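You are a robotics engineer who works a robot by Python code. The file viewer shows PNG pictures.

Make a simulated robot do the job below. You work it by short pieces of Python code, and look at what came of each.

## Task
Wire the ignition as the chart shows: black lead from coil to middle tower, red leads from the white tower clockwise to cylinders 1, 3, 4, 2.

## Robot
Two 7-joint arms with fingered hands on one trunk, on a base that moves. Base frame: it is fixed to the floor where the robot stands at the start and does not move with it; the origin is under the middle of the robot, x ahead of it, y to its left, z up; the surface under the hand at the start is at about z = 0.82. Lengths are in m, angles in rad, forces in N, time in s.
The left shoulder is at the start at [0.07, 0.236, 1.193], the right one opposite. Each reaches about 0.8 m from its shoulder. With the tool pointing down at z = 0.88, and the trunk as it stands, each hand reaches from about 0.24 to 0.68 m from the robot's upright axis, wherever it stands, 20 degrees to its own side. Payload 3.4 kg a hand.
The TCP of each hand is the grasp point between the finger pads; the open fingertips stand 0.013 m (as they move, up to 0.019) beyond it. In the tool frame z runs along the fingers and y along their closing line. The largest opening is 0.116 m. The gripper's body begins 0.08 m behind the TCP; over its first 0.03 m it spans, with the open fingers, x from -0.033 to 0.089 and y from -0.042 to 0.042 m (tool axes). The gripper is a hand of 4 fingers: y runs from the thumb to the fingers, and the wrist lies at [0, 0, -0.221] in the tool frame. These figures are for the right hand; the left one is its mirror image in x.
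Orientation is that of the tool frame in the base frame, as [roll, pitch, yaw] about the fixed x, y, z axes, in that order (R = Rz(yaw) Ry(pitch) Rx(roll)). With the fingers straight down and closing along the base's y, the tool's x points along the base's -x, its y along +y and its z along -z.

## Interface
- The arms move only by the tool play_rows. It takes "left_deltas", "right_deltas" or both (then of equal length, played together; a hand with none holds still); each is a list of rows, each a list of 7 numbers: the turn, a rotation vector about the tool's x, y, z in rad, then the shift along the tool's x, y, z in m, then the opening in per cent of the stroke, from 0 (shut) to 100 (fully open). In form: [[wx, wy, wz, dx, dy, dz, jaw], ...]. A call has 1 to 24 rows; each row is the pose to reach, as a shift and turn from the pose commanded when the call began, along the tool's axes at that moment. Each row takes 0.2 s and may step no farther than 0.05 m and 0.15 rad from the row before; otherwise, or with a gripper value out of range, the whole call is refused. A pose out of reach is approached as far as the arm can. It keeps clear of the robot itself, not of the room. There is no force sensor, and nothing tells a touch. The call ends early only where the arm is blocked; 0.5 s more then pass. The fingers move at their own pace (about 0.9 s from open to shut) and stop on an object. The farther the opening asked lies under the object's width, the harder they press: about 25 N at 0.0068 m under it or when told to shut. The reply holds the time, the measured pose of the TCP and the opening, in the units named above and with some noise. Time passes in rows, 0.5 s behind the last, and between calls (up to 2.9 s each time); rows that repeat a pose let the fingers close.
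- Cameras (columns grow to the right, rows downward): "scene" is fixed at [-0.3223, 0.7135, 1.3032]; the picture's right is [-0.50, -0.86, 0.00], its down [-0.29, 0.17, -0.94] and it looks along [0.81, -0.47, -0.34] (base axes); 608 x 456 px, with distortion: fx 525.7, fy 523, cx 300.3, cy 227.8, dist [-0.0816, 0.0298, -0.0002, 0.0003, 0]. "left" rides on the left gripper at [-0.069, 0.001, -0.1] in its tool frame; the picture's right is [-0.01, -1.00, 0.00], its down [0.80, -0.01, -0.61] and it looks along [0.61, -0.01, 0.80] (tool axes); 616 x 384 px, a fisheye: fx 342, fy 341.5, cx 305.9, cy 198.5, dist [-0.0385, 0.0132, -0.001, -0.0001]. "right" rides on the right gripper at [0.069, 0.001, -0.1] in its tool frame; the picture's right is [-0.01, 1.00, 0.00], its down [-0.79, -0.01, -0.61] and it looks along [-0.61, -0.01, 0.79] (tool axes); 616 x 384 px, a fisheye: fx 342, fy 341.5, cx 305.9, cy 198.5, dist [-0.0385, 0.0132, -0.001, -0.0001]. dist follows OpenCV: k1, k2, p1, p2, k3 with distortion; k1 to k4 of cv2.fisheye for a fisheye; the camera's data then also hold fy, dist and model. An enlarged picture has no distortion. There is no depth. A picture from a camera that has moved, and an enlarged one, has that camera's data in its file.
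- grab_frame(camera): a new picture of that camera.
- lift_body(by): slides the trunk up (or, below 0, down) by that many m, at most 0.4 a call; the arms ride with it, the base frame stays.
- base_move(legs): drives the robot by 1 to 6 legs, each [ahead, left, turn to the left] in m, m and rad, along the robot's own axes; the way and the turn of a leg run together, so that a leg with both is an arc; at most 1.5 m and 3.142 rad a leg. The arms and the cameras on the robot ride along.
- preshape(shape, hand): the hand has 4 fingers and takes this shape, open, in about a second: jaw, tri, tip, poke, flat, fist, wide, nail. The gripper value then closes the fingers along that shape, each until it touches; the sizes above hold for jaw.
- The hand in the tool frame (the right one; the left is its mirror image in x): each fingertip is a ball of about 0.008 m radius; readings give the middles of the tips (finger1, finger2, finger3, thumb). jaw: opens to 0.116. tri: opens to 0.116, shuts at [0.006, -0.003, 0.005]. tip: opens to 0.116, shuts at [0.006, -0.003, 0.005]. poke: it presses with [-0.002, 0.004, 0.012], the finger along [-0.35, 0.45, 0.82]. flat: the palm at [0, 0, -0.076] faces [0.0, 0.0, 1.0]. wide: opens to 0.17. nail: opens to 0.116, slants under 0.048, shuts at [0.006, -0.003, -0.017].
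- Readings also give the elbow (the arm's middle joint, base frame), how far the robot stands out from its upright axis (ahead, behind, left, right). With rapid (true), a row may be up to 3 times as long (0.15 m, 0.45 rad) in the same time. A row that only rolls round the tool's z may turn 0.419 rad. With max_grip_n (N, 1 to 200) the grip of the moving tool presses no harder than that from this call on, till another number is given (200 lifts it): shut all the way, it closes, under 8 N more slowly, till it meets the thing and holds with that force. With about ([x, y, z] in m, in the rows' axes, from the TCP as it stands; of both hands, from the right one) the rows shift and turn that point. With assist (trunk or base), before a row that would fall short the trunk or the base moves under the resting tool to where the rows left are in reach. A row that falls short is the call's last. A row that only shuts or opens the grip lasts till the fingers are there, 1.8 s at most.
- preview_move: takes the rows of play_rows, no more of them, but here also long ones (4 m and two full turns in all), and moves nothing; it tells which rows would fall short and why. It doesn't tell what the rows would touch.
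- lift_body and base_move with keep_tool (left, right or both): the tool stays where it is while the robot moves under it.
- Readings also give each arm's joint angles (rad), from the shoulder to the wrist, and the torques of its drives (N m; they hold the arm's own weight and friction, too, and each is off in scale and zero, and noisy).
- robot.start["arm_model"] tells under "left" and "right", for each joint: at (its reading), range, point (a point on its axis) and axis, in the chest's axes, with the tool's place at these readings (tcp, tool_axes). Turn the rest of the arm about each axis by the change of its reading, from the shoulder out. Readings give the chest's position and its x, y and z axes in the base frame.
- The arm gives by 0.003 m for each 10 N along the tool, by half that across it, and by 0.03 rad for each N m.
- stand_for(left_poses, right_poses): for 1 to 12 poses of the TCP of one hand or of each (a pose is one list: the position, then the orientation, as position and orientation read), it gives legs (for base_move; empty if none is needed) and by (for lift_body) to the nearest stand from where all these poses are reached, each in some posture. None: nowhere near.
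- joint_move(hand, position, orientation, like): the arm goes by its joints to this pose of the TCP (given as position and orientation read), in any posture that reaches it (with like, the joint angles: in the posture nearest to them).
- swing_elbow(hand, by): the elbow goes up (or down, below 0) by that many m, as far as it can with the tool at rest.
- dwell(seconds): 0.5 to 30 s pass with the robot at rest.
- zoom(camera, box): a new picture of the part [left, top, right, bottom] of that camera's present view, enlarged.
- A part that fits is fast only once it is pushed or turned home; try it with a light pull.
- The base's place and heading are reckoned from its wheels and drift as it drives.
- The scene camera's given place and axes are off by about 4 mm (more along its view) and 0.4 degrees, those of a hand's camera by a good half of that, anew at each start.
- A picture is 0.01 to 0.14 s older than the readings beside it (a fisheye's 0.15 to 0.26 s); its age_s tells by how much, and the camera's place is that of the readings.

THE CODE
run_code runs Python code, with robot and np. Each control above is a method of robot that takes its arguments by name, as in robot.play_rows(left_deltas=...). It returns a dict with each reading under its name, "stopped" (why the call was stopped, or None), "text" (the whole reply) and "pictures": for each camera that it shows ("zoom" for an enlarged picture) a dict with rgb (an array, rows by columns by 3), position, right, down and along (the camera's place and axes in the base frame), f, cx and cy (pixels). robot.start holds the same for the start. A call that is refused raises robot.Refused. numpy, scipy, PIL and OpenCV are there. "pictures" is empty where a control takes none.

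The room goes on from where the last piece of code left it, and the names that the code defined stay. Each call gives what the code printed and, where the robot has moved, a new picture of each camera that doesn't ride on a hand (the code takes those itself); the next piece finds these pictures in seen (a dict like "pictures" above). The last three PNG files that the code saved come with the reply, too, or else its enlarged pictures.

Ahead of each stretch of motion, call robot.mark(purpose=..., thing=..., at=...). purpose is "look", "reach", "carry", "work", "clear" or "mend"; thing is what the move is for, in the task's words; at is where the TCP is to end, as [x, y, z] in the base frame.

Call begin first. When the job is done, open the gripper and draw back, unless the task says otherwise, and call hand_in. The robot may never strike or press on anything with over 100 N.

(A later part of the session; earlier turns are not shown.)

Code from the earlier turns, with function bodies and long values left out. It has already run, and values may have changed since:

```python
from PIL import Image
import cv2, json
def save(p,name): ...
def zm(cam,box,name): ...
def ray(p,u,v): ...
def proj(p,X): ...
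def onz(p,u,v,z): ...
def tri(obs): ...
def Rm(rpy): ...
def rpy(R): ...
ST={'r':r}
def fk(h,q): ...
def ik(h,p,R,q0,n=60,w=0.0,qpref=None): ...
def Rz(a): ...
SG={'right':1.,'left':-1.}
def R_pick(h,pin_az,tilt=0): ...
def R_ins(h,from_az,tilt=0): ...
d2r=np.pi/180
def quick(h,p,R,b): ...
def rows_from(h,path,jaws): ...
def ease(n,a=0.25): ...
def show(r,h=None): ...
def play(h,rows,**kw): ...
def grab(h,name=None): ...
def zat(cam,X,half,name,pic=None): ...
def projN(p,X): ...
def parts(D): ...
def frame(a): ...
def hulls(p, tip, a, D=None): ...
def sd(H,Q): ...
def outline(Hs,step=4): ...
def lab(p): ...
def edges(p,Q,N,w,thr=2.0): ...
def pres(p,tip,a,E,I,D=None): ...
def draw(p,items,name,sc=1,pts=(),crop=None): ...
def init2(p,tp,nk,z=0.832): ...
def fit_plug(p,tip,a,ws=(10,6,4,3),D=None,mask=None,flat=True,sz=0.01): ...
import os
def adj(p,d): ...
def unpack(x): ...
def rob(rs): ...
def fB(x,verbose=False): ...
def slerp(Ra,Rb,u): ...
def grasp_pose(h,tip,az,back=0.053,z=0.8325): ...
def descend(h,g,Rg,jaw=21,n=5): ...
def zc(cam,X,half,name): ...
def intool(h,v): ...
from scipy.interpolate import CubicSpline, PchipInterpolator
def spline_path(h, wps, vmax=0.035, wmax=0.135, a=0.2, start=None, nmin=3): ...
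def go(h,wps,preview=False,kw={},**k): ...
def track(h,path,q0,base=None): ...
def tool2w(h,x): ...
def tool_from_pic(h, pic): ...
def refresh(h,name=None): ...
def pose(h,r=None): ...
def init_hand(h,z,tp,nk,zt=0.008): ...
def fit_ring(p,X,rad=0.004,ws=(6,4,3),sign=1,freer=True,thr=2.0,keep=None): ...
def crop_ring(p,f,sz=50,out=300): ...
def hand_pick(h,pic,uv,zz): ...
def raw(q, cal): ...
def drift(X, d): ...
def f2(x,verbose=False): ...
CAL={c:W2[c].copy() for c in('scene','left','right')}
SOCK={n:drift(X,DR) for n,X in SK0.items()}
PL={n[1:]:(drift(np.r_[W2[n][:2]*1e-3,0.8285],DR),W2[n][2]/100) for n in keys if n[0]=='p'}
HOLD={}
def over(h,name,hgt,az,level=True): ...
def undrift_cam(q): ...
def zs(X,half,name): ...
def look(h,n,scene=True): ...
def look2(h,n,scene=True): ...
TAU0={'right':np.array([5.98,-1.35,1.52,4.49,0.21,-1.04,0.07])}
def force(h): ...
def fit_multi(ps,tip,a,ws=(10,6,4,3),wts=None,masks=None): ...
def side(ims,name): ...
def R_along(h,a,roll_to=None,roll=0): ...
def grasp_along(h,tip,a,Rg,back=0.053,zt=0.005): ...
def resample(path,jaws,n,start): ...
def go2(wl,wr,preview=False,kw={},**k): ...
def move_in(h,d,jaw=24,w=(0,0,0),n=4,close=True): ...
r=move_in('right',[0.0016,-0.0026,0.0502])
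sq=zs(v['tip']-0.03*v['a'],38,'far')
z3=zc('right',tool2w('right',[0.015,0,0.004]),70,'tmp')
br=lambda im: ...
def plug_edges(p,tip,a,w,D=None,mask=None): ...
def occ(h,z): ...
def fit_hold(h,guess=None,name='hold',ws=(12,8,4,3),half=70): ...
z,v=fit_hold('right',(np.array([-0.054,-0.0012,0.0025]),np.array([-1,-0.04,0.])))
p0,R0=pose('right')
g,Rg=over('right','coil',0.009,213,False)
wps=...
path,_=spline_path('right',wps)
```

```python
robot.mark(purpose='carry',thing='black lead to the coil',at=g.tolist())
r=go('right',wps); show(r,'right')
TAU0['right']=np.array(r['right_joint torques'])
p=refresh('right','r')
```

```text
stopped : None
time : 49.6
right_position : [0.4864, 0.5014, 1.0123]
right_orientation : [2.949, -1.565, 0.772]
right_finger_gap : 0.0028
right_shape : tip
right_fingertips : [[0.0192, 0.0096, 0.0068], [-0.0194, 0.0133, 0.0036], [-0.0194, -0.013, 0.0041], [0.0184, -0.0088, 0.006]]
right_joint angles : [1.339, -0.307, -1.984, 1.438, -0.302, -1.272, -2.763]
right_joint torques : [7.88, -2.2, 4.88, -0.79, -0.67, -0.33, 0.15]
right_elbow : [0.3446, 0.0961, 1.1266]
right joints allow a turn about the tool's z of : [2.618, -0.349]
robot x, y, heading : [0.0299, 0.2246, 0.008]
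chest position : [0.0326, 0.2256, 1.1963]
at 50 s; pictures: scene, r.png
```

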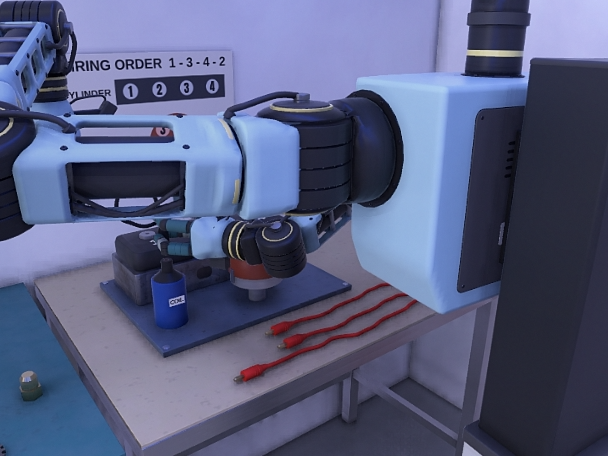

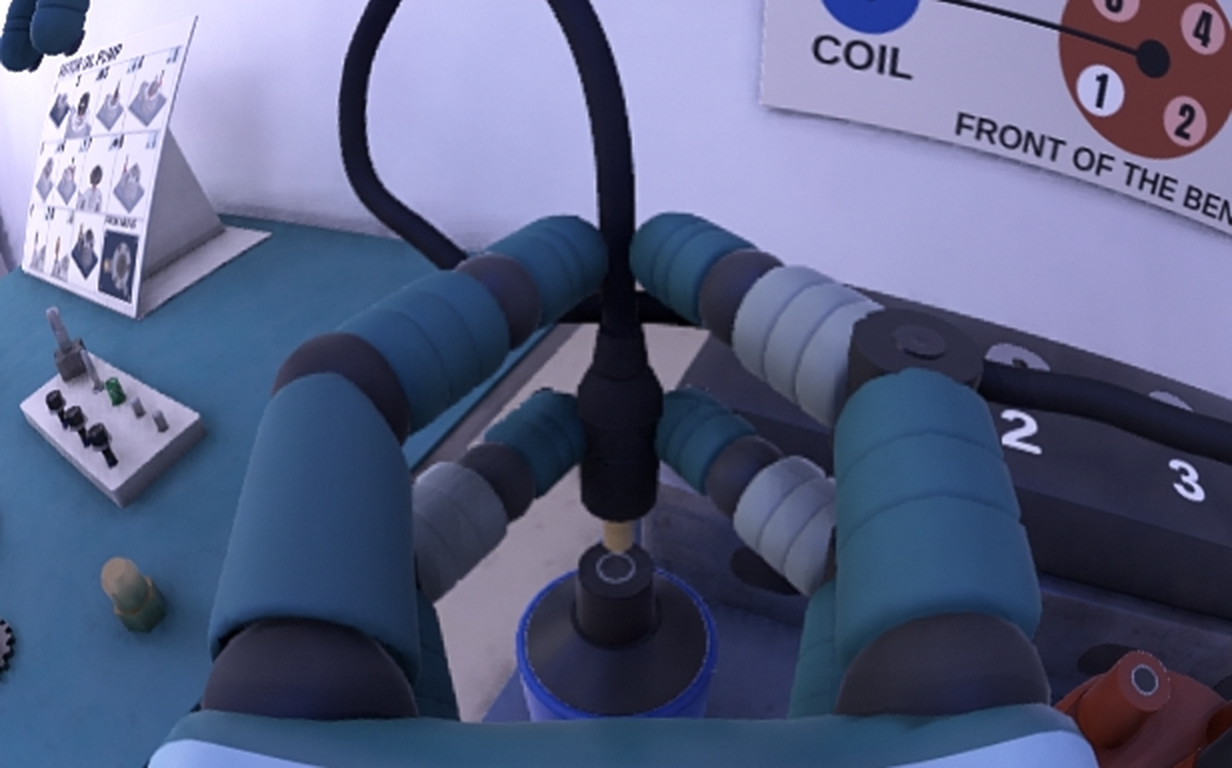

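```python
v,f=look('right','coil'); print(pose('right')[0])
```

```text
hold [-54.3  -0.4   2.8] [-0.999 -0.018 -0.037] tip [0.4895 0.5023 0.9577] axis [-0.0438 -0.0098 -0.999 ] res 0.25 231
ring [0.4885 0.5024 0.9501] 3.95 72 0.04 vs map [0.1897 2.1705 0.    ]
tip-hole mm: base [ 1.05 -0.04  7.53] tool [7.54 0.62 0.82]
[0.4876 0.5007 1.012 ]
at 50 s; pictures: hold.png, sK1.png
```

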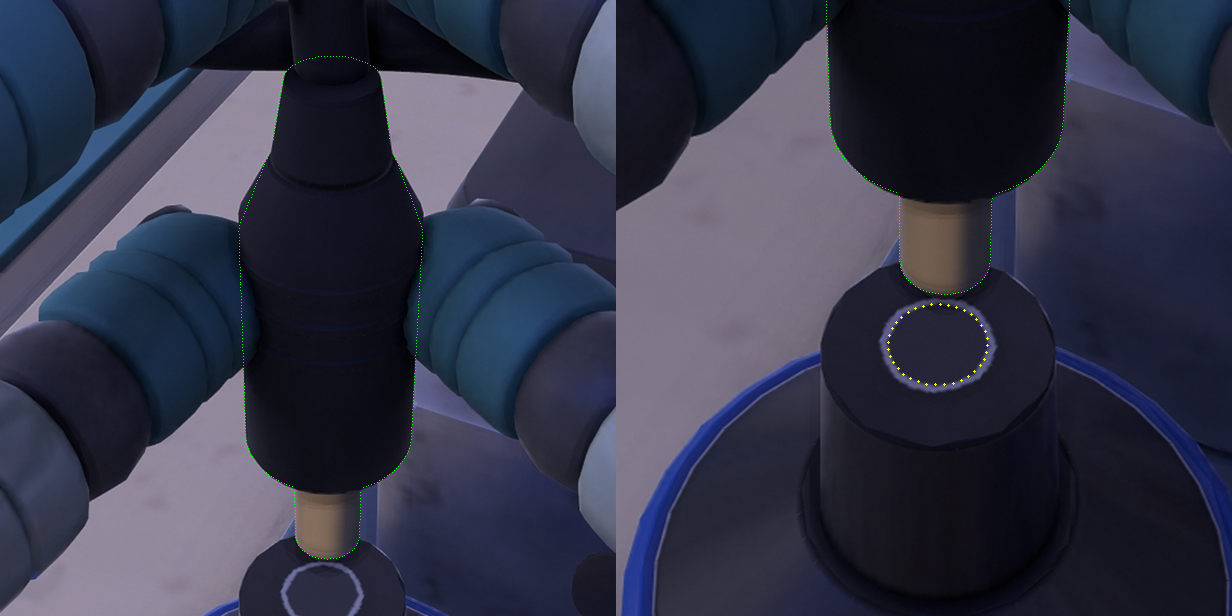

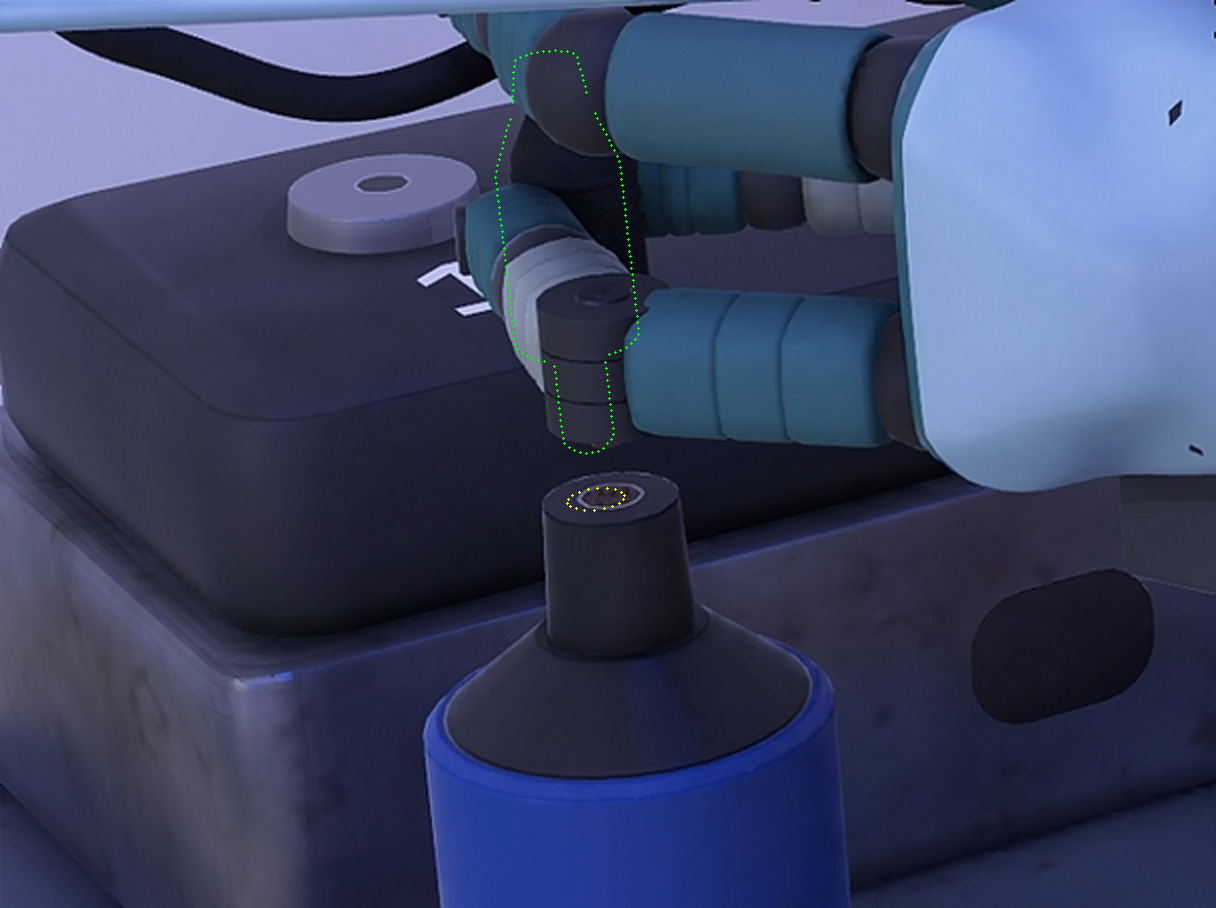

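```python
def insert(h,n,d,over_=0.0065,w=(0,0,0),scene=True):
    # d: tip minus hole in tool axes (m)
    p0,R0=pose(h); dn=R0.T@np.array([0,0,-1.]); hgt=-(np.array(d)@dn); lat=-(np.array(d)+hgt*dn)
    robot.mark(purpose='work',thing=THING+' into '+NAME[n],at=(p0+R0@(lat+dn*(hgt+0.016))).tolist())
    z0=ST['r'][h+'_position'][2]; TAU0[h]=np.array(ST['r'][h+'_joint torques'])
    rows=[[*w,*(lat+dn*x),0] for x in (0.3*hgt,0.65*hgt,hgt+0.001,hgt+0.005)]
    r=play(h,[list(map(float,x)) for x in rows]); Fz=force(h); went=(z0+p0[2])/2-r[h+'_position'][2]
    print('entered: asked',round((hgt+0.005)*1e3,1),'went',round(went*1e3,1),'force',Fz)
    if Fz[2]<-8.5 or went<hgt+0.0015:
        print('NOT IN'); return look2(h,n,scene)
    D=0.011+over_
    r=play(h,[[0,0,0,*map(float,dn*x),0] for x in (0.004,0.009,0.014,D-0.001,D)]); went=(z0+p0[2])/2-r[h+'_position'][2]
    print('pressed: asked',round((hgt+0.005+D)*1e3,1),'went',round(went*1e3,1),'seat at',round((hgt+0.016)*1e3,1),'force',force(h))
    return look2(h,n,scene)
NAME={'coil':'the coil','mid':'the middle tower','white':'the white tower','t3':'the tower for cylinder 3','t4':'the tower for cylinder 4','t2':'the tower for cylinder 2','c1':'cylinder 1','c2':'cylinder 2','c3':'cylinder 3','c4':'cylinder 4'}
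THING='black lead'
v=insert('right','coil',[0.0078,0.0006,0.0005])
```

```text
entered: asked 12.8 went 12.7 force [-1.5 -1.3 -1.1]
pressed: asked 30.3 went 25.0 seat at 23.8 force [ -1.8  -0.7 -13.7]
hold [-53.5   0.1   3.3] [-1.    -0.009 -0.025] tip [0.4891 0.5014 0.9333] axis [-0.0224 -0.0061 -0.9997] res 0.38 163
TCP [0.4861 0.4997 0.9869] tip-hole [  0.8   1.2 -16.8]
at 53 s; pictures: scene, hold.png, sK1.png
```

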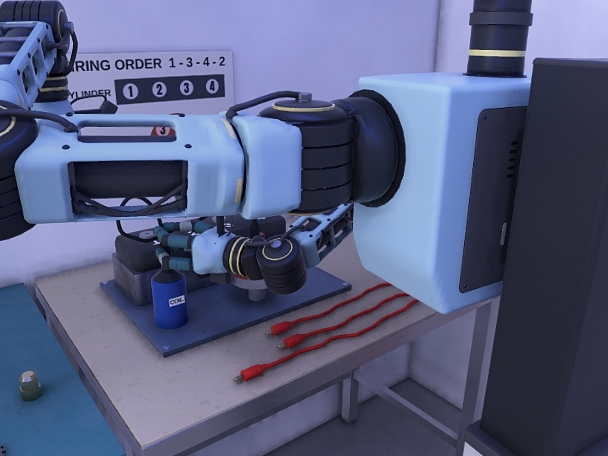

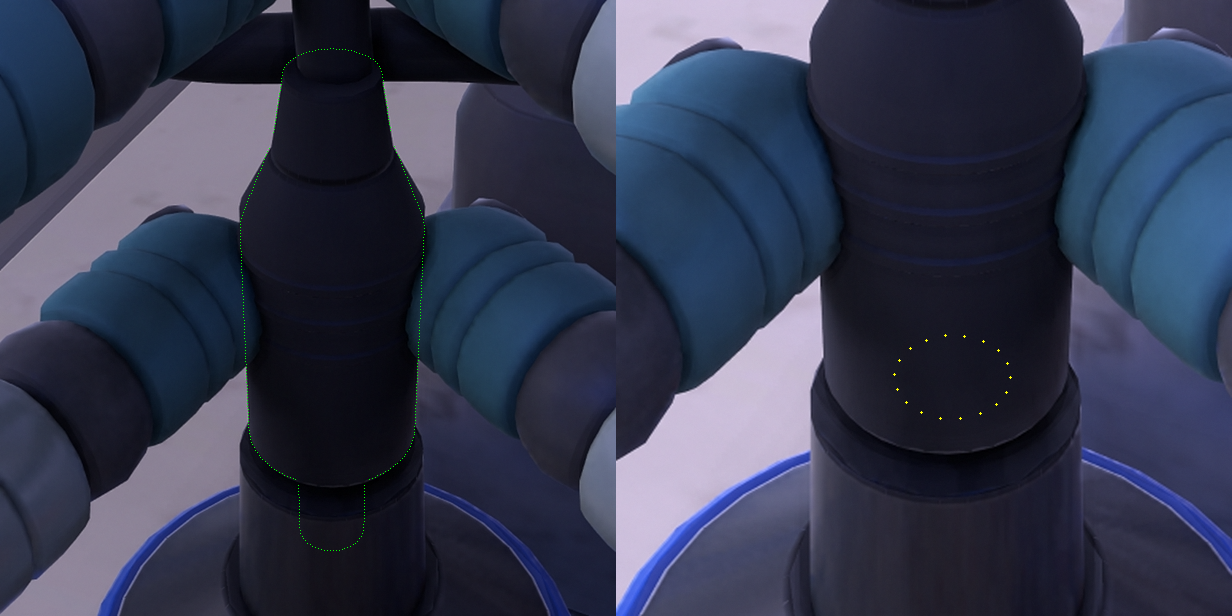

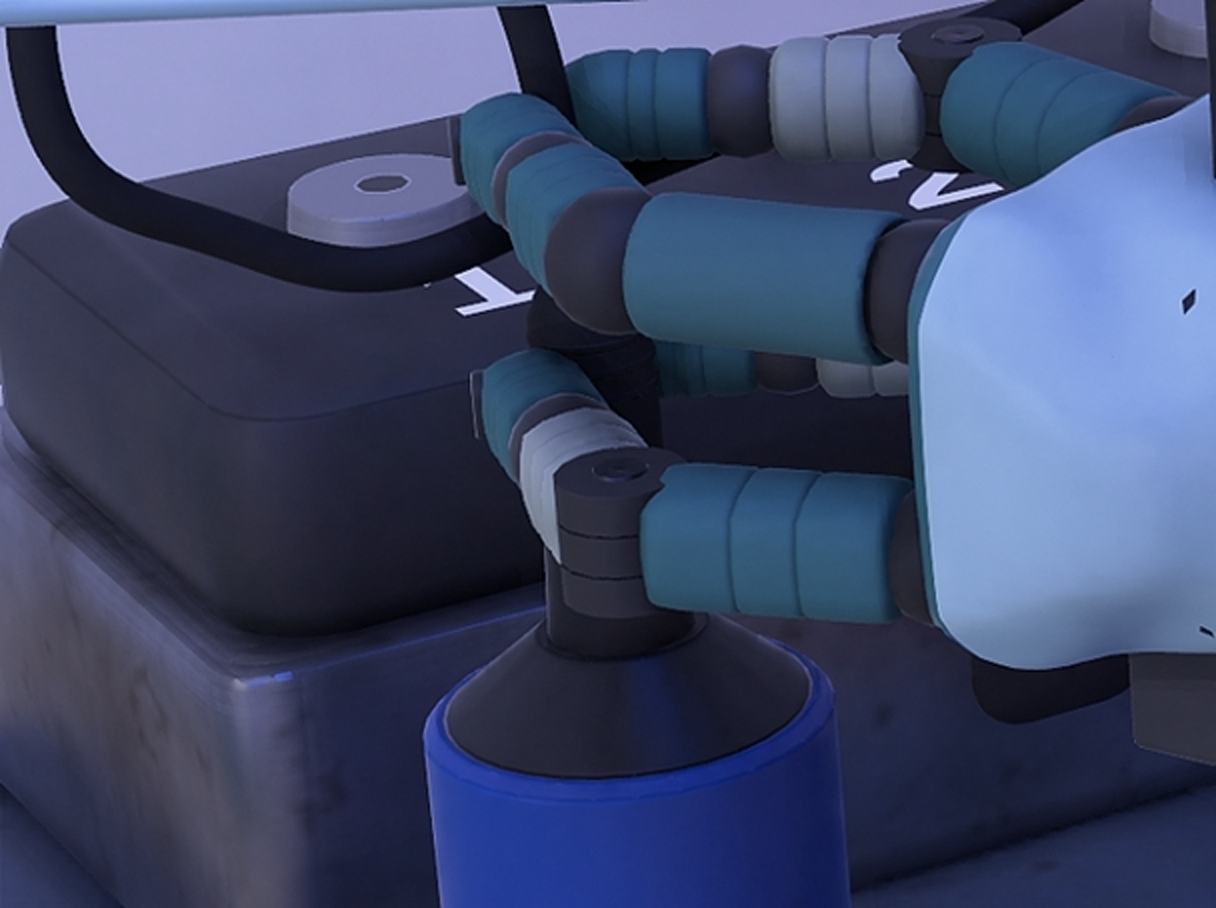

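```python
def press(h,n,D,scene=False):
    p0,R0=pose(h); dn=R0.T@np.array([0,0,-1.])
    r=play(h,[[0,0,0,*map(float,dn*x),0] for x in (D*0.5,D)]); print('z',r[h+'_position'][2],'force',force(h))
    return look2(h,n,scene)
v=press('right','coil',0.005)
```

```text
z 0.9863 force [ -2.2  -0.3 -23. ]
hold [-53.2  -0.    3.2] [-1.    -0.012 -0.026] tip [0.4881 0.503  0.933 ] axis [-0.0196  0.0013 -0.9998] res 0.38 164
TCP [0.485  0.501  0.9861] tip-hole [ -0.2   2.8 -17.2]
at 53 s; pictures: scene, hold.png
```

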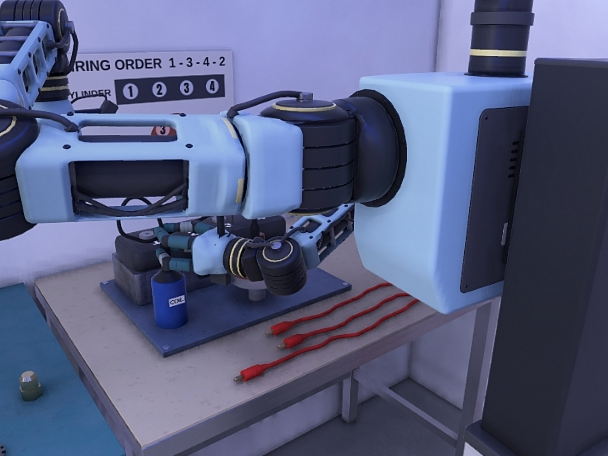

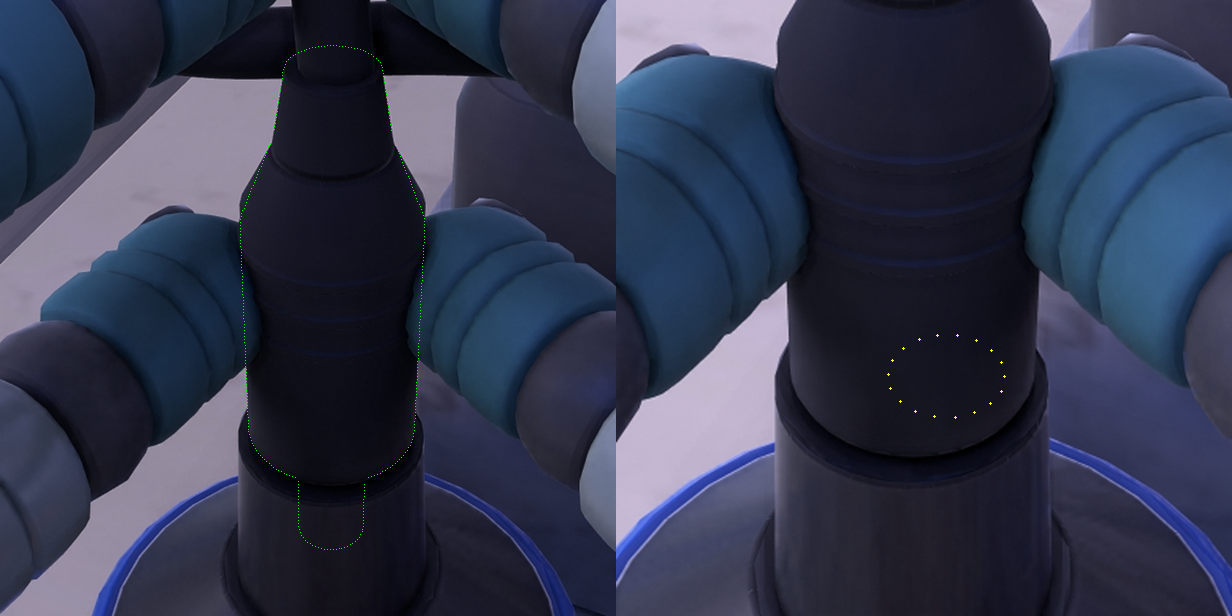

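```python
def joint(h,n,name='joint',g=0.55):
    p,R=pose(h); t,a=HOLD[h]; X=p+R@(t-0.016*a)
    z=zc(h,X,36,name); im=np.clip((z['rgb']/255.)**g*255,0,255).astype(np.uint8); Image.fromarray(im).save(name+'.png'); return z,im
z,im=joint('right','coil'); print(z['f']); 
sq=zs(SOCK['coil']+[0,0,0.01],38,'sK1')
```

```text
2297.9
at 53 s; pictures: joint.png, sK1.png
```

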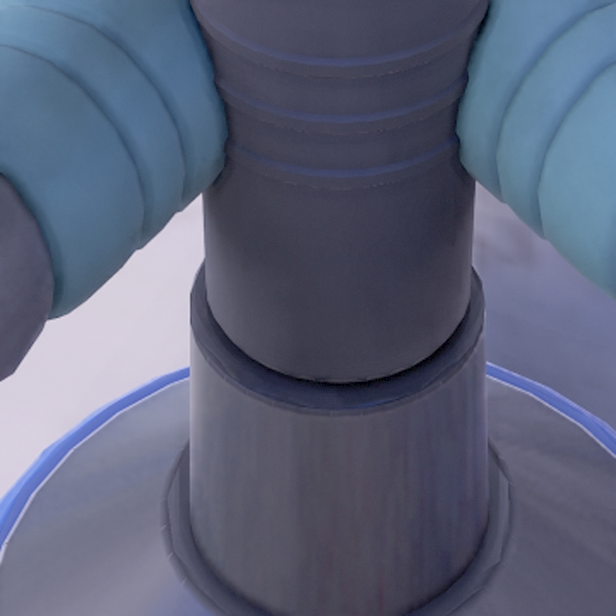

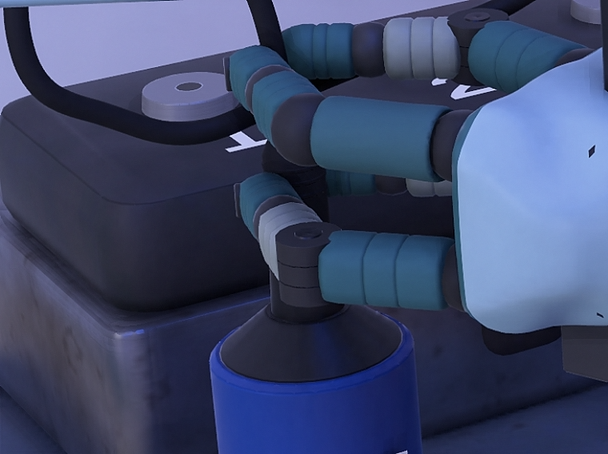

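```python
p0,R0=pose('right'); dn=R0.T@np.array([0,0,-1.])
r=play('right',[[0,0,0,*map(float,dn*x),0] for x in (0.0015,0.003)]); print(r['right_position'],r['right_orientation'],force('right'),r['right_joint torques'],r['right_fingertips'])
z,v=fit_hold('right',ws=(6,4,3))
z,im2=joint('right','coil'); side([im,im2],'joint'); os.remove('hold.png')
```

```text
[0.4833, 0.5, 0.9859] [0.09, -1.559, -2.653] [ -3.   -0.4 -28.9] [-3.8, 0.77, -5.31, 0.87, 4.69, 2.66, 0.24] [[0.0192, 0.0096, 0.0068], [-0.0194, 0.0133, 0.0036], [-0.019, -0.0121, 0.0024], [0.0184, -0.0088, 0.006]]
hold [-52.7   0.2   3.1] [-0.999 -0.01  -0.031] tip [0.4878 0.5033 0.9328] axis [-0.0185 -0.0026 -0.9998] res 0.46 157
at 54 s; pictures: scene, joint.png
```

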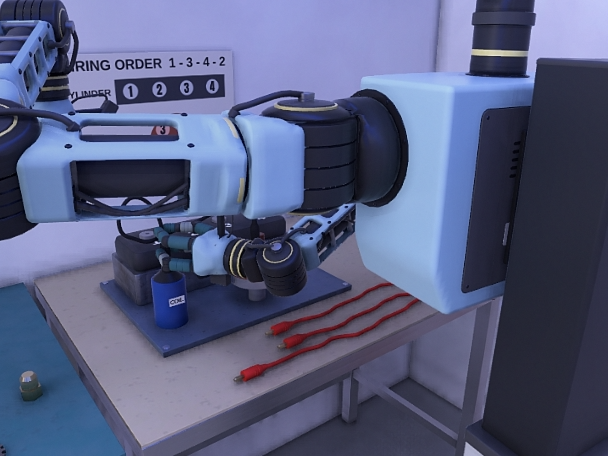

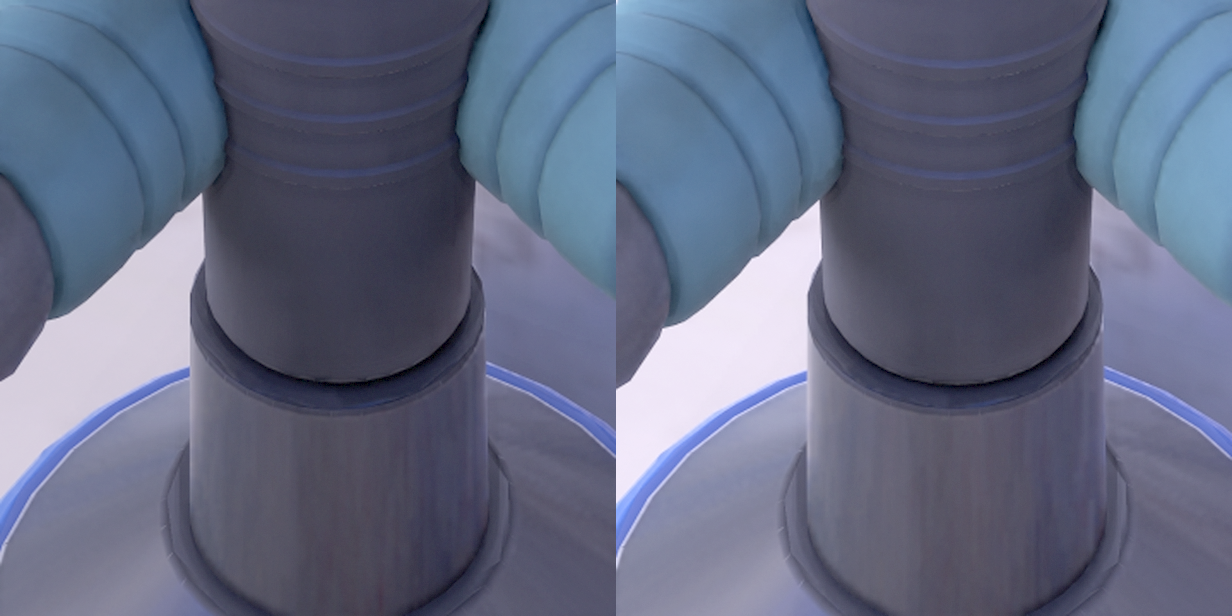

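```python
r=play('right',[[0,0,0,*map(float,-dn*x),0] for x in (0.005,0.011,0.015,0.0165)]); print(r['right_position'],r['right_orientation'],force('right'),r['right_joint torques'])
z,v=fit_hold('right',ws=(6,4,3))
z,im3=joint('right','coil'); side([im2,im3],'joint'); os.remove('hold.png')
```

```text
[0.4843, 0.5015, 0.9889] [3.02, -1.561, 0.699] [-0.2  0.3  7.8] [11.92, -4.05, 7.31, -0.54, -2.07, -0.99, 0.1]
hold [-54.4   0.1   3.9] [-1.    -0.009 -0.01 ] tip [0.4885 0.5011 0.9332] axis [-0.0188 -0.0047 -0.9998] res 0.34 164
at 55 s; pictures: scene, joint.png
```

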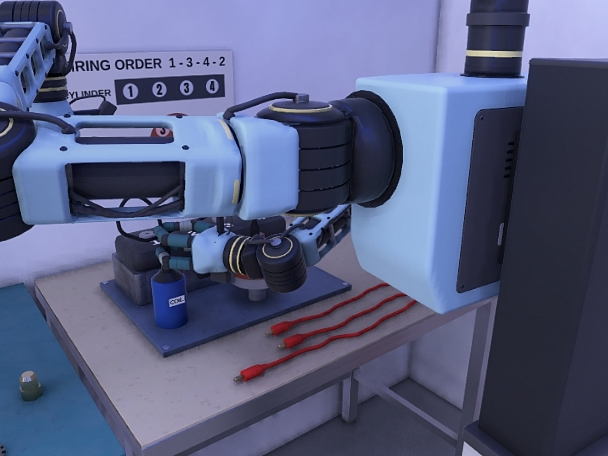

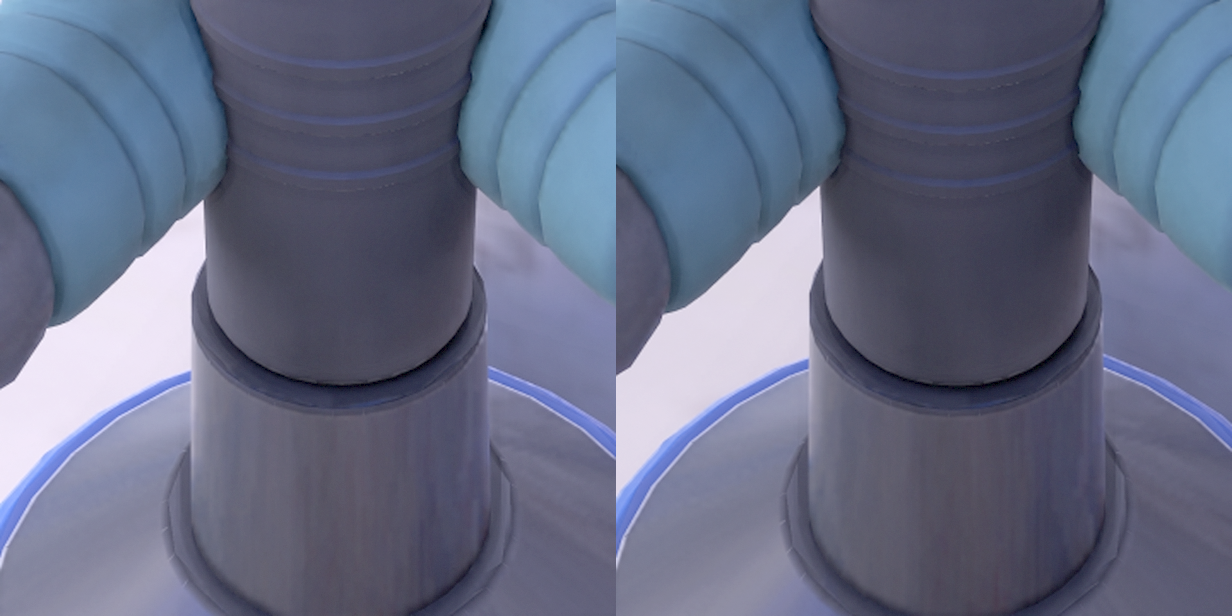

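```python
def release(h,n,back=0.06,up=0.03,jaw=28,first=-0.003,side_=0):
    p0,R0=pose(h); U=R0.T@np.array([0,0,1.]); B=np.array([0,0,-1.]); Y=np.array([0,1.,0])
    robot.mark(purpose='clear',thing=THING+' in '+NAME[n],at=(p0+R0@(U*up+B*back+Y*side_)).tolist())
    rows=[[0,0,0,*(U*first),jaw*0.55],[0,0,0,*(U*first),jaw],[0,0,0,*(B*0.008),jaw],[0,0,0,*(B*0.45*back+U*0.15*up),jaw],[0,0,0,*(B*0.82*back+U*0.65*up+Y*side_*0.6),jaw],[0,0,0,*(B*back+U*up+Y*side_),jaw]]
    return play(h,[list(map(float,x)) for x in rows])
r=release('right','coil',first=-0.004); show(r,'right')
p=refresh('right','r')
sq=zs(SOCK['coil']+[0,0,0.01],38,'sK1'); Image.fromarray(cv2.resize(br(sq['rgb']),None,fx=2,fy=2,interpolation=cv2.INTER_CUBIC)).save('sK1.png')
z=zc('right',SOCK['coil']+[0,0,0.005],36,'joint'); Image.fromarray(br(z['rgb'])).save('joint.png')
```

```text
stopped : None
time : 57.2
right_position : [0.4346, 0.4681, 1.0202]
right_orientation : [-2.935, -1.563, 0.373]
right_finger_gap : 0.0324
right_shape : tip
right_fingertips : [[0.0188, 0.0246, 0.004], [-0.0194, 0.0241, 0.0042], [-0.0186, -0.0238, 0.005], [0.0172, -0.0242, 0.0054]]
right_joint angles : [1.349, -0.229, -1.993, 1.714, -0.312, -1.464, -2.813]
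right_joint torques : [7.98, -1.44, 4.69, -0.01, -0.68, -0.4, 0.07]
right_elbow : [0.3518, 0.0788, 1.1288]
right joints allow a turn about the tool's z of : [3.316, -0.524]
robot x, y, heading : [0.0299, 0.2246, 0.008]
chest position : [0.0326, 0.2277, 1.1968]
at 57 s; pictures: scene, r.png, sK1.png, joint.png
```

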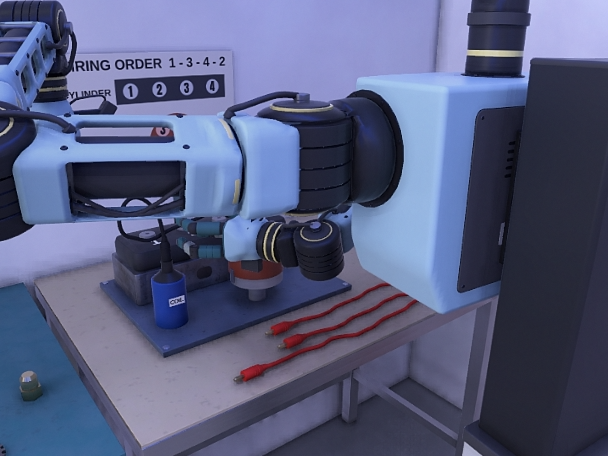

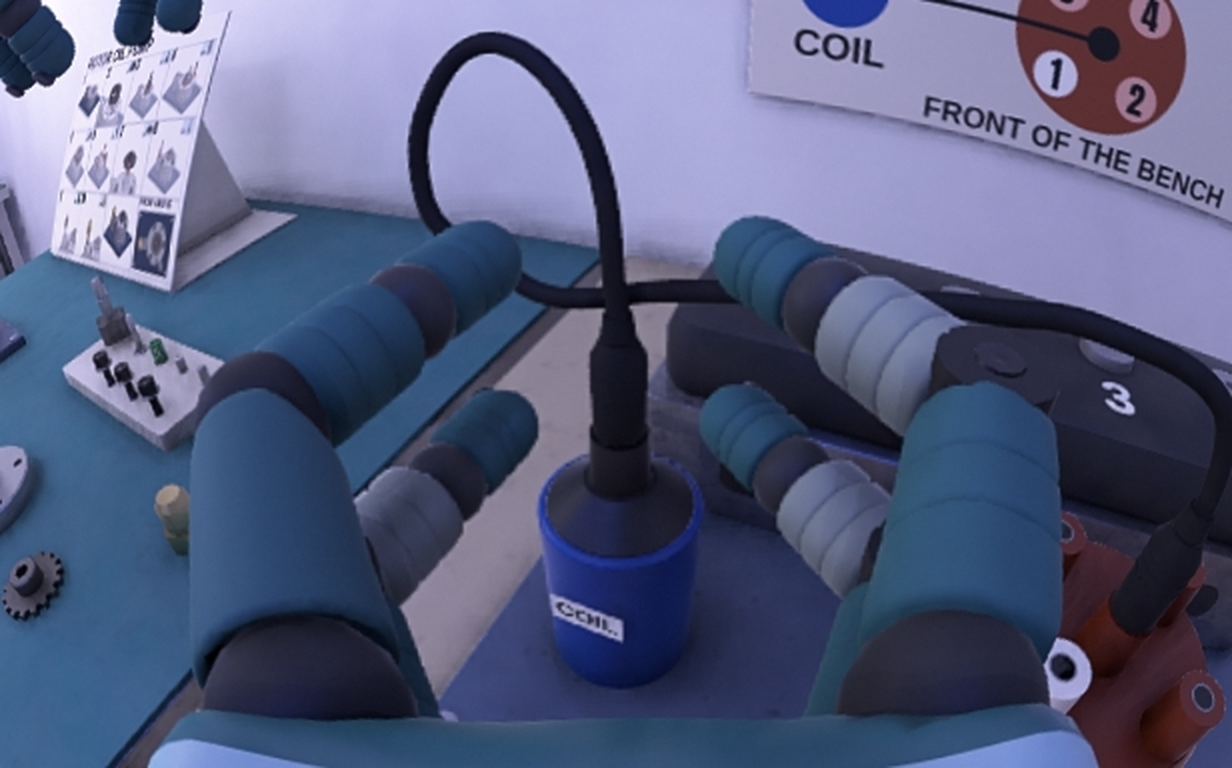

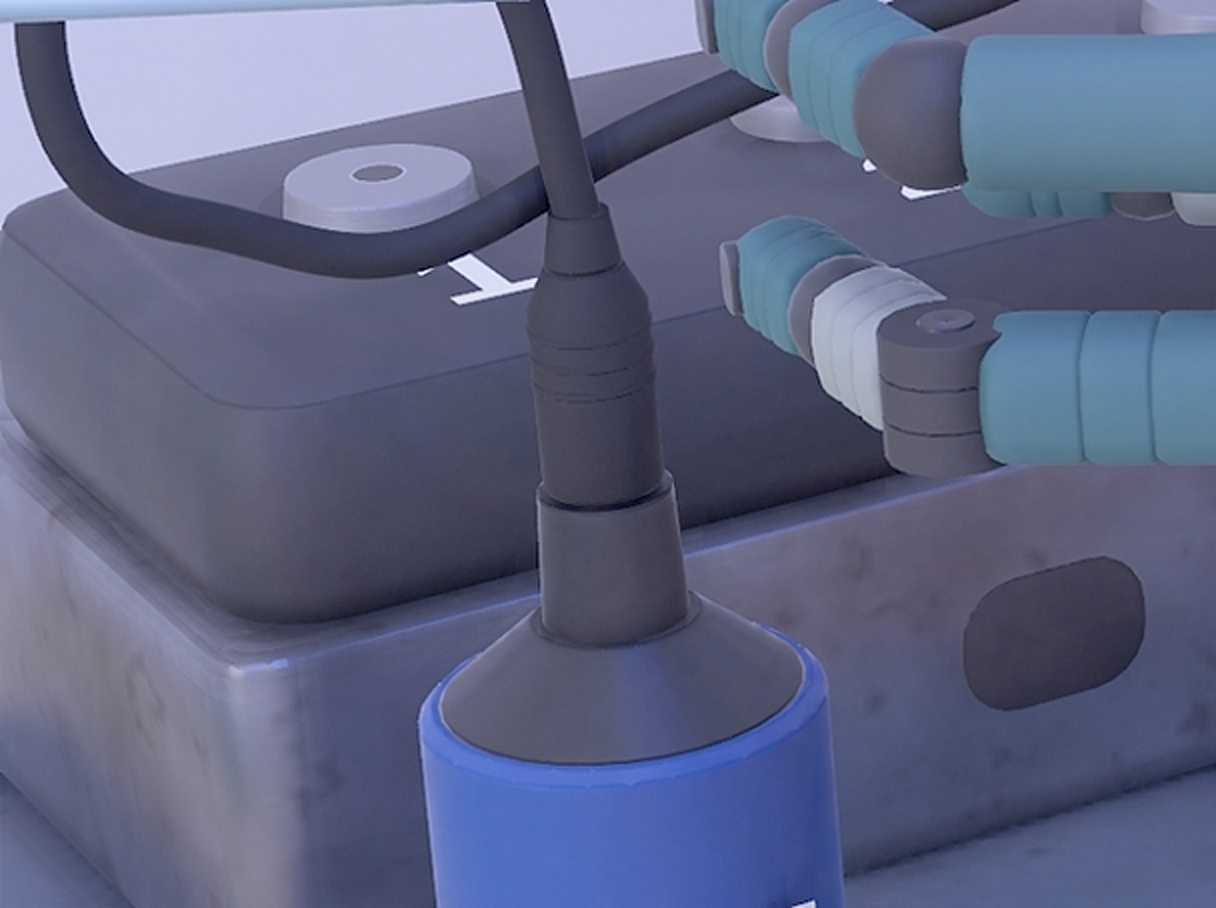

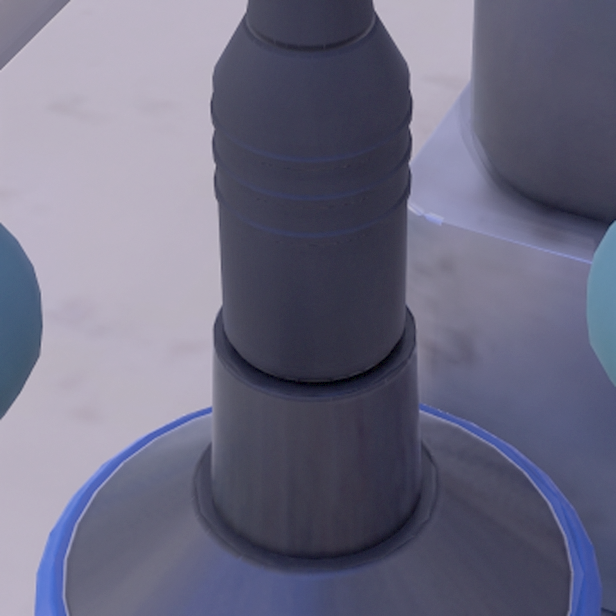

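```python
pa=adj(p,CAL['right']); sfull=undrift_cam(adj(robot.grab_frame(camera='scene')['pictures']['scene'],CAL['scene']))
def dense(pts,n=200):
    pts=np.array(pts,float); t=np.r_[0,np.cumsum(np.linalg.norm(np.diff(pts,axis=0),axis=1))]; return CubicSpline(t,pts)(np.linspace(0,t[-1],n))
cr=dense(np.array([(612,260),(598,170),(560,90),(495,42),(440,80),(418,150),(440,225),(520,285),(580,297),(700,291),(930,300),(1060,315),(1160,350),(1225,410),(1215,490)])/2,400)
rr=[ray(pa,*u) for u in cr]
for uv in[(520,5),(550,130),(40,30),(55,140),(120,208),(250,235),(370,255),(500,205),(650,125),(750,85),(970,8)]:
    o1,d1=ray(sq,uv[0]/2,uv[1]/2); best=[]
    for i,(o2_,d2) in enumerate(rr):
        n_=np.cross(d1,d2); best.append(((o2_-o1)@n_)/np.linalg.norm(n_))
    best=np.array(best); out=[]
    for i in np.where(best[:-1]*best[1:]<0)[0]:
        out.append((int(i),np.round(tri([(sq,uv[0]/2,uv[1]/2),(pa,*cr[i])])[0],3).tolist()))
    print(uv,out)
gL,RL=grasp_pose('left',*PL['A'],z=0.8335); gR,RR_=grasp_pose('right',*PL['A2'],z=0.8335); print(gL,gR)
pr,Rr=pose('right'); pl_,Rl=pose('left')
wr=[(np.array([0.39,0.33,1.06]),R_ins('right',-130*d2r)),(np.array([0.43,0.10,1.02]),slerp(R_ins('right',-110*d2r),RR_,0.5)),(gR+[0,0.01,0.085],RR_),(gR+[0,0,0.055],RR_,22)]
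go('right',wr,preview=True)
path,_=spline_path('right',wr)
for q,e,el in track('right',path,ST['r']['right_joint angles'])[::3]: print(q.round(2),round(e,4),el.round(3))
```

```text
(520, 5) [(13, [0.489, 0.506, 1.023]), (131, [0.44, 0.518, 1.04])]
(550, 130) [(161, [0.455, 0.512, 1.017])]
(40, 30) [(27, [0.56, 0.557, 1.007]), (116, [0.484, 0.571, 1.033])]
(55, 140) [(14, [0.565, 0.556, 0.988]), (129, [0.485, 0.571, 1.017])]
(120, 208) [(5, [0.557, 0.55, 0.978]), (141, [0.485, 0.563, 1.005])]
(250, 235) [(154, [0.483, 0.547, 0.999])]
(370, 255) [(179, [0.498, 0.528, 0.987]), (211, [0.551, 0.516, 0.967]), (247, [0.648, 0.494, 0.93])]
(500, 205) [(265, [0.673, 0.466, 0.926])]
(650, 125) [(260, [0.594, 0.46, 0.964])]
(750, 85) [(273, [0.599, 0.442, 0.966])]
(970, 8) [(311, [0.668, 0.382, 0.949])]
[0.3816 0.3204 0.8335] [ 0.4507 -0.1093  0.8335]
25 rows: right hand would fall short: row 9, 10 (row 9: joint 4 at its end (1 is at the shoulder); short by 0.012 m and 0.035 rad; another posture of the arm reaches the last pose; with assist the robot looks for a place from which the rows are in reach)
right fingertips at the last pose, as now bent (base frame): [[0.473, -0.087, 0.883], [0.478, -0.125, 0.882], [0.431, -0.132, 0.882], [0.425, -0.096, 0.882]]
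[ 1.35 -0.21 -1.99  1.73 -0.31 -1.46 -2.81] 0.0 [0.353 0.076 1.13 ]
[ 1.44 -0.04 -2.02  2.01 -0.36 -1.46 -2.8 ] 0.0 [0.369 0.028 1.151]
[ 1.65  0.39 -2.2   2.41 -0.58 -1.25 -2.68] 0.0001 [ 0.363 -0.091  1.2  ]
[ 2.08  0.95 -2.52  2.51 -0.93 -0.46 -2.4 ] 0.0001 [ 0.263 -0.22   1.263]
[ 2.04  1.3  -2.23  2.35 -1.02  0.43 -2.42] 0.0 [ 0.193 -0.266  1.224]
[ 2.16  1.32 -2.24  2.18 -1.09  0.92 -2.5 ] 0.0 [ 0.186 -0.267  1.233]
[ 2.2   1.25 -2.3   2.06 -1.3   1.2  -2.55] 0.0 [ 0.2   -0.26   1.246]
[ 2.13  1.21 -2.4   1.97 -1.5   1.22 -2.62] 0.0 [ 0.21  -0.257  1.241]
[ 2.07  1.2  -2.43  1.94 -1.54  1.14 -2.64] 0.0 [ 0.214 -0.256  1.235]
at 57 s; pictures: scene
```

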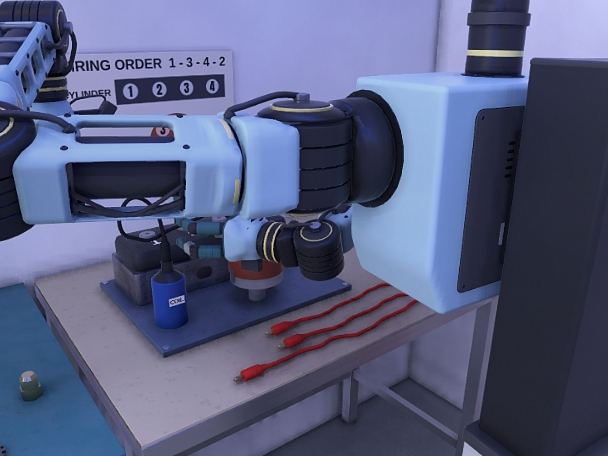

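```python
THING='red lead for cylinder 1'
wr=[(np.array([0.43,0.33,1.075]),R_ins('right',-125*d2r,0.12)),(np.array([0.48,0.10,1.02]),slerp(R_ins('right',-105*d2r),RR_,0.55)),(gR+[0,0.0,0.09],RR_),(gR+[0,0,0.055],RR_,22)]
wl=[(np.array([0.385,0.48,1.07]),RL),(gL+[-0.004,0.01,0.13],RL,22),(gL+[-0.002,0,0.055],RL,22)]
PJ=go2(wl,wr,preview=True)
for (a_,_),(b_,_) in list(zip(PJ['left'][0],PJ['right'][0]))[::3]: print(a_.round(3),b_.round(3))
```

```text
20 rows: every row is in reach
left fingertips at the last pose, as now bent (base frame): [[0.407, 0.306, 0.884], [0.401, 0.343, 0.884], [0.353, 0.336, 0.884], [0.359, 0.298, 0.884]]
right fingertips at the last pose, as now bent (base frame): [[0.473, -0.087, 0.883], [0.478, -0.125, 0.882], [0.431, -0.132, 0.882], [0.425, -0.096, 0.882]]
[0.416 0.654 1.099] [0.435 0.462 1.025]
[0.403 0.595 1.095] [0.43  0.375 1.067]
[0.389 0.518 1.08 ] [0.441 0.257 1.067]
[0.383 0.442 1.057] [0.471 0.164 1.041]
[0.379 0.373 1.017] [0.477 0.053 1.007]
[0.378 0.328 0.954] [ 0.459 -0.064  0.969]
[0.379 0.321 0.894] [ 0.451 -0.109  0.895]
at 57 s; pictures: scene
```

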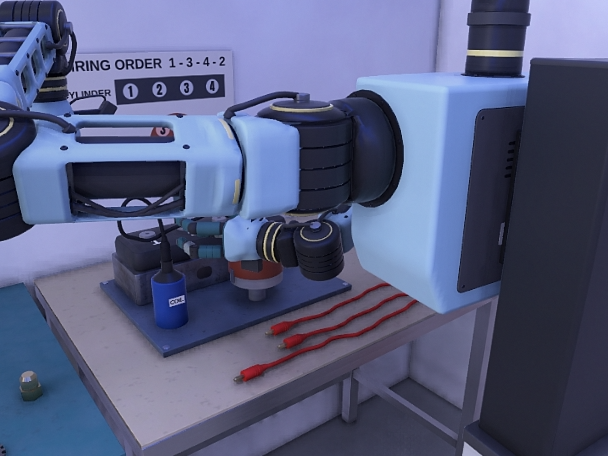

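```python
robot.mark(purpose='reach',thing=THING,at=gL.tolist())
r=go2(wl,wr); show(r,'right'); show(r,'left')
def see_flat(h,tip,az,name):
    a=np.array([np.cos(az),np.sin(az),0]); z=occ(h,zc(h,np.array(tip)-0.03*a,62,name)); os.remove(name+'.png')
    v=fit_plug(z,tip,a,ws=(24,14,8,4,3),flat=True,sz=0.05); print(h,v['tip'],round(np.arctan2(v['a'][1],v['a'][0])/d2r,1),round(v['res'],2),'tool',intool(h,v)); return z,v
p=refresh('right'); pl=refresh('left')
zL,vL=see_flat('left',*PL['A'],'tl'); zR,vR=see_flat('right',*PL['A2'],'tr')
side([draw(zL,[vL],None),draw(zR,[vR],None)],'fit'); side([pl['rgb'],p['rgb']],'both')
```

```text
stopped : None
time : 62.5
right_position : [0.4496, -0.1092, 0.8876]
right_orientation : [3.139, -0.005, 1.732]
right_finger_gap : 0.025
right_shape : tip
right_fingertips : [[0.0186, 0.0204, 0.005], [-0.0189, 0.0207, 0.0045], [-0.0181, -0.0198, 0.0051], [0.0186, -0.0212, 0.0052]]
right_joint angles : [1.874, 1.279, -2.182, 1.963, -1.611, 1.237, -2.635]
right_joint torques : [6.58, -2.74, 4.55, -0.8, 0.14, -0.11, 0.12]
right_elbow : [0.2074, -0.2667, 1.2041]
right joints allow a turn about the tool's z of : [5.585, -0.349]
robot x, y, heading : [0.0299, 0.2246, 0.008]
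chest position : [0.032, 0.2229, 1.1943]
stopped : None
time : 62.5
left_position : [0.3812, 0.3206, 0.8903]
left_orientation : [-3.14, 0.0, 1.726]
left_finger_gap : 0.0255
left_shape : jaw
left_fingertips : [[-0.0187, 0.0204, 0.005], [0.0188, 0.0202, 0.0051], [0.0191, -0.021, 0.005], [-0.0186, -0.0215, 0.0049]]
left_joint angles : [1.333, 0.71, -1.62, 2.166, -1.834, 1.503, -1.525]
left_joint torques : [9.7, 1.09, 4.48, 0.83, 0.13, -0.13, -0.06]
left_elbow : [0.3167, 0.619, 1.1381]
left joints allow a turn about the tool's z of : [1.396, -4.712]
robot x, y, heading : [0.0299, 0.2246, 0.008]
chest position : [0.032, 0.2229, 1.1943]
left [0.3704 0.3729 0.8265] 99.3 0.64 tool (array([54.8, -0.1, 62.9]), array([ 1.   , -0.004,  0.004]))
right [ 0.4582 -0.1603  0.829 ] -80.8 0.53 tool (array([-51.1,   0.5,  58.4]), array([-1.   , -0.002, -0.007]))
at 63 s; pictures: scene, fit.png, both.png
```

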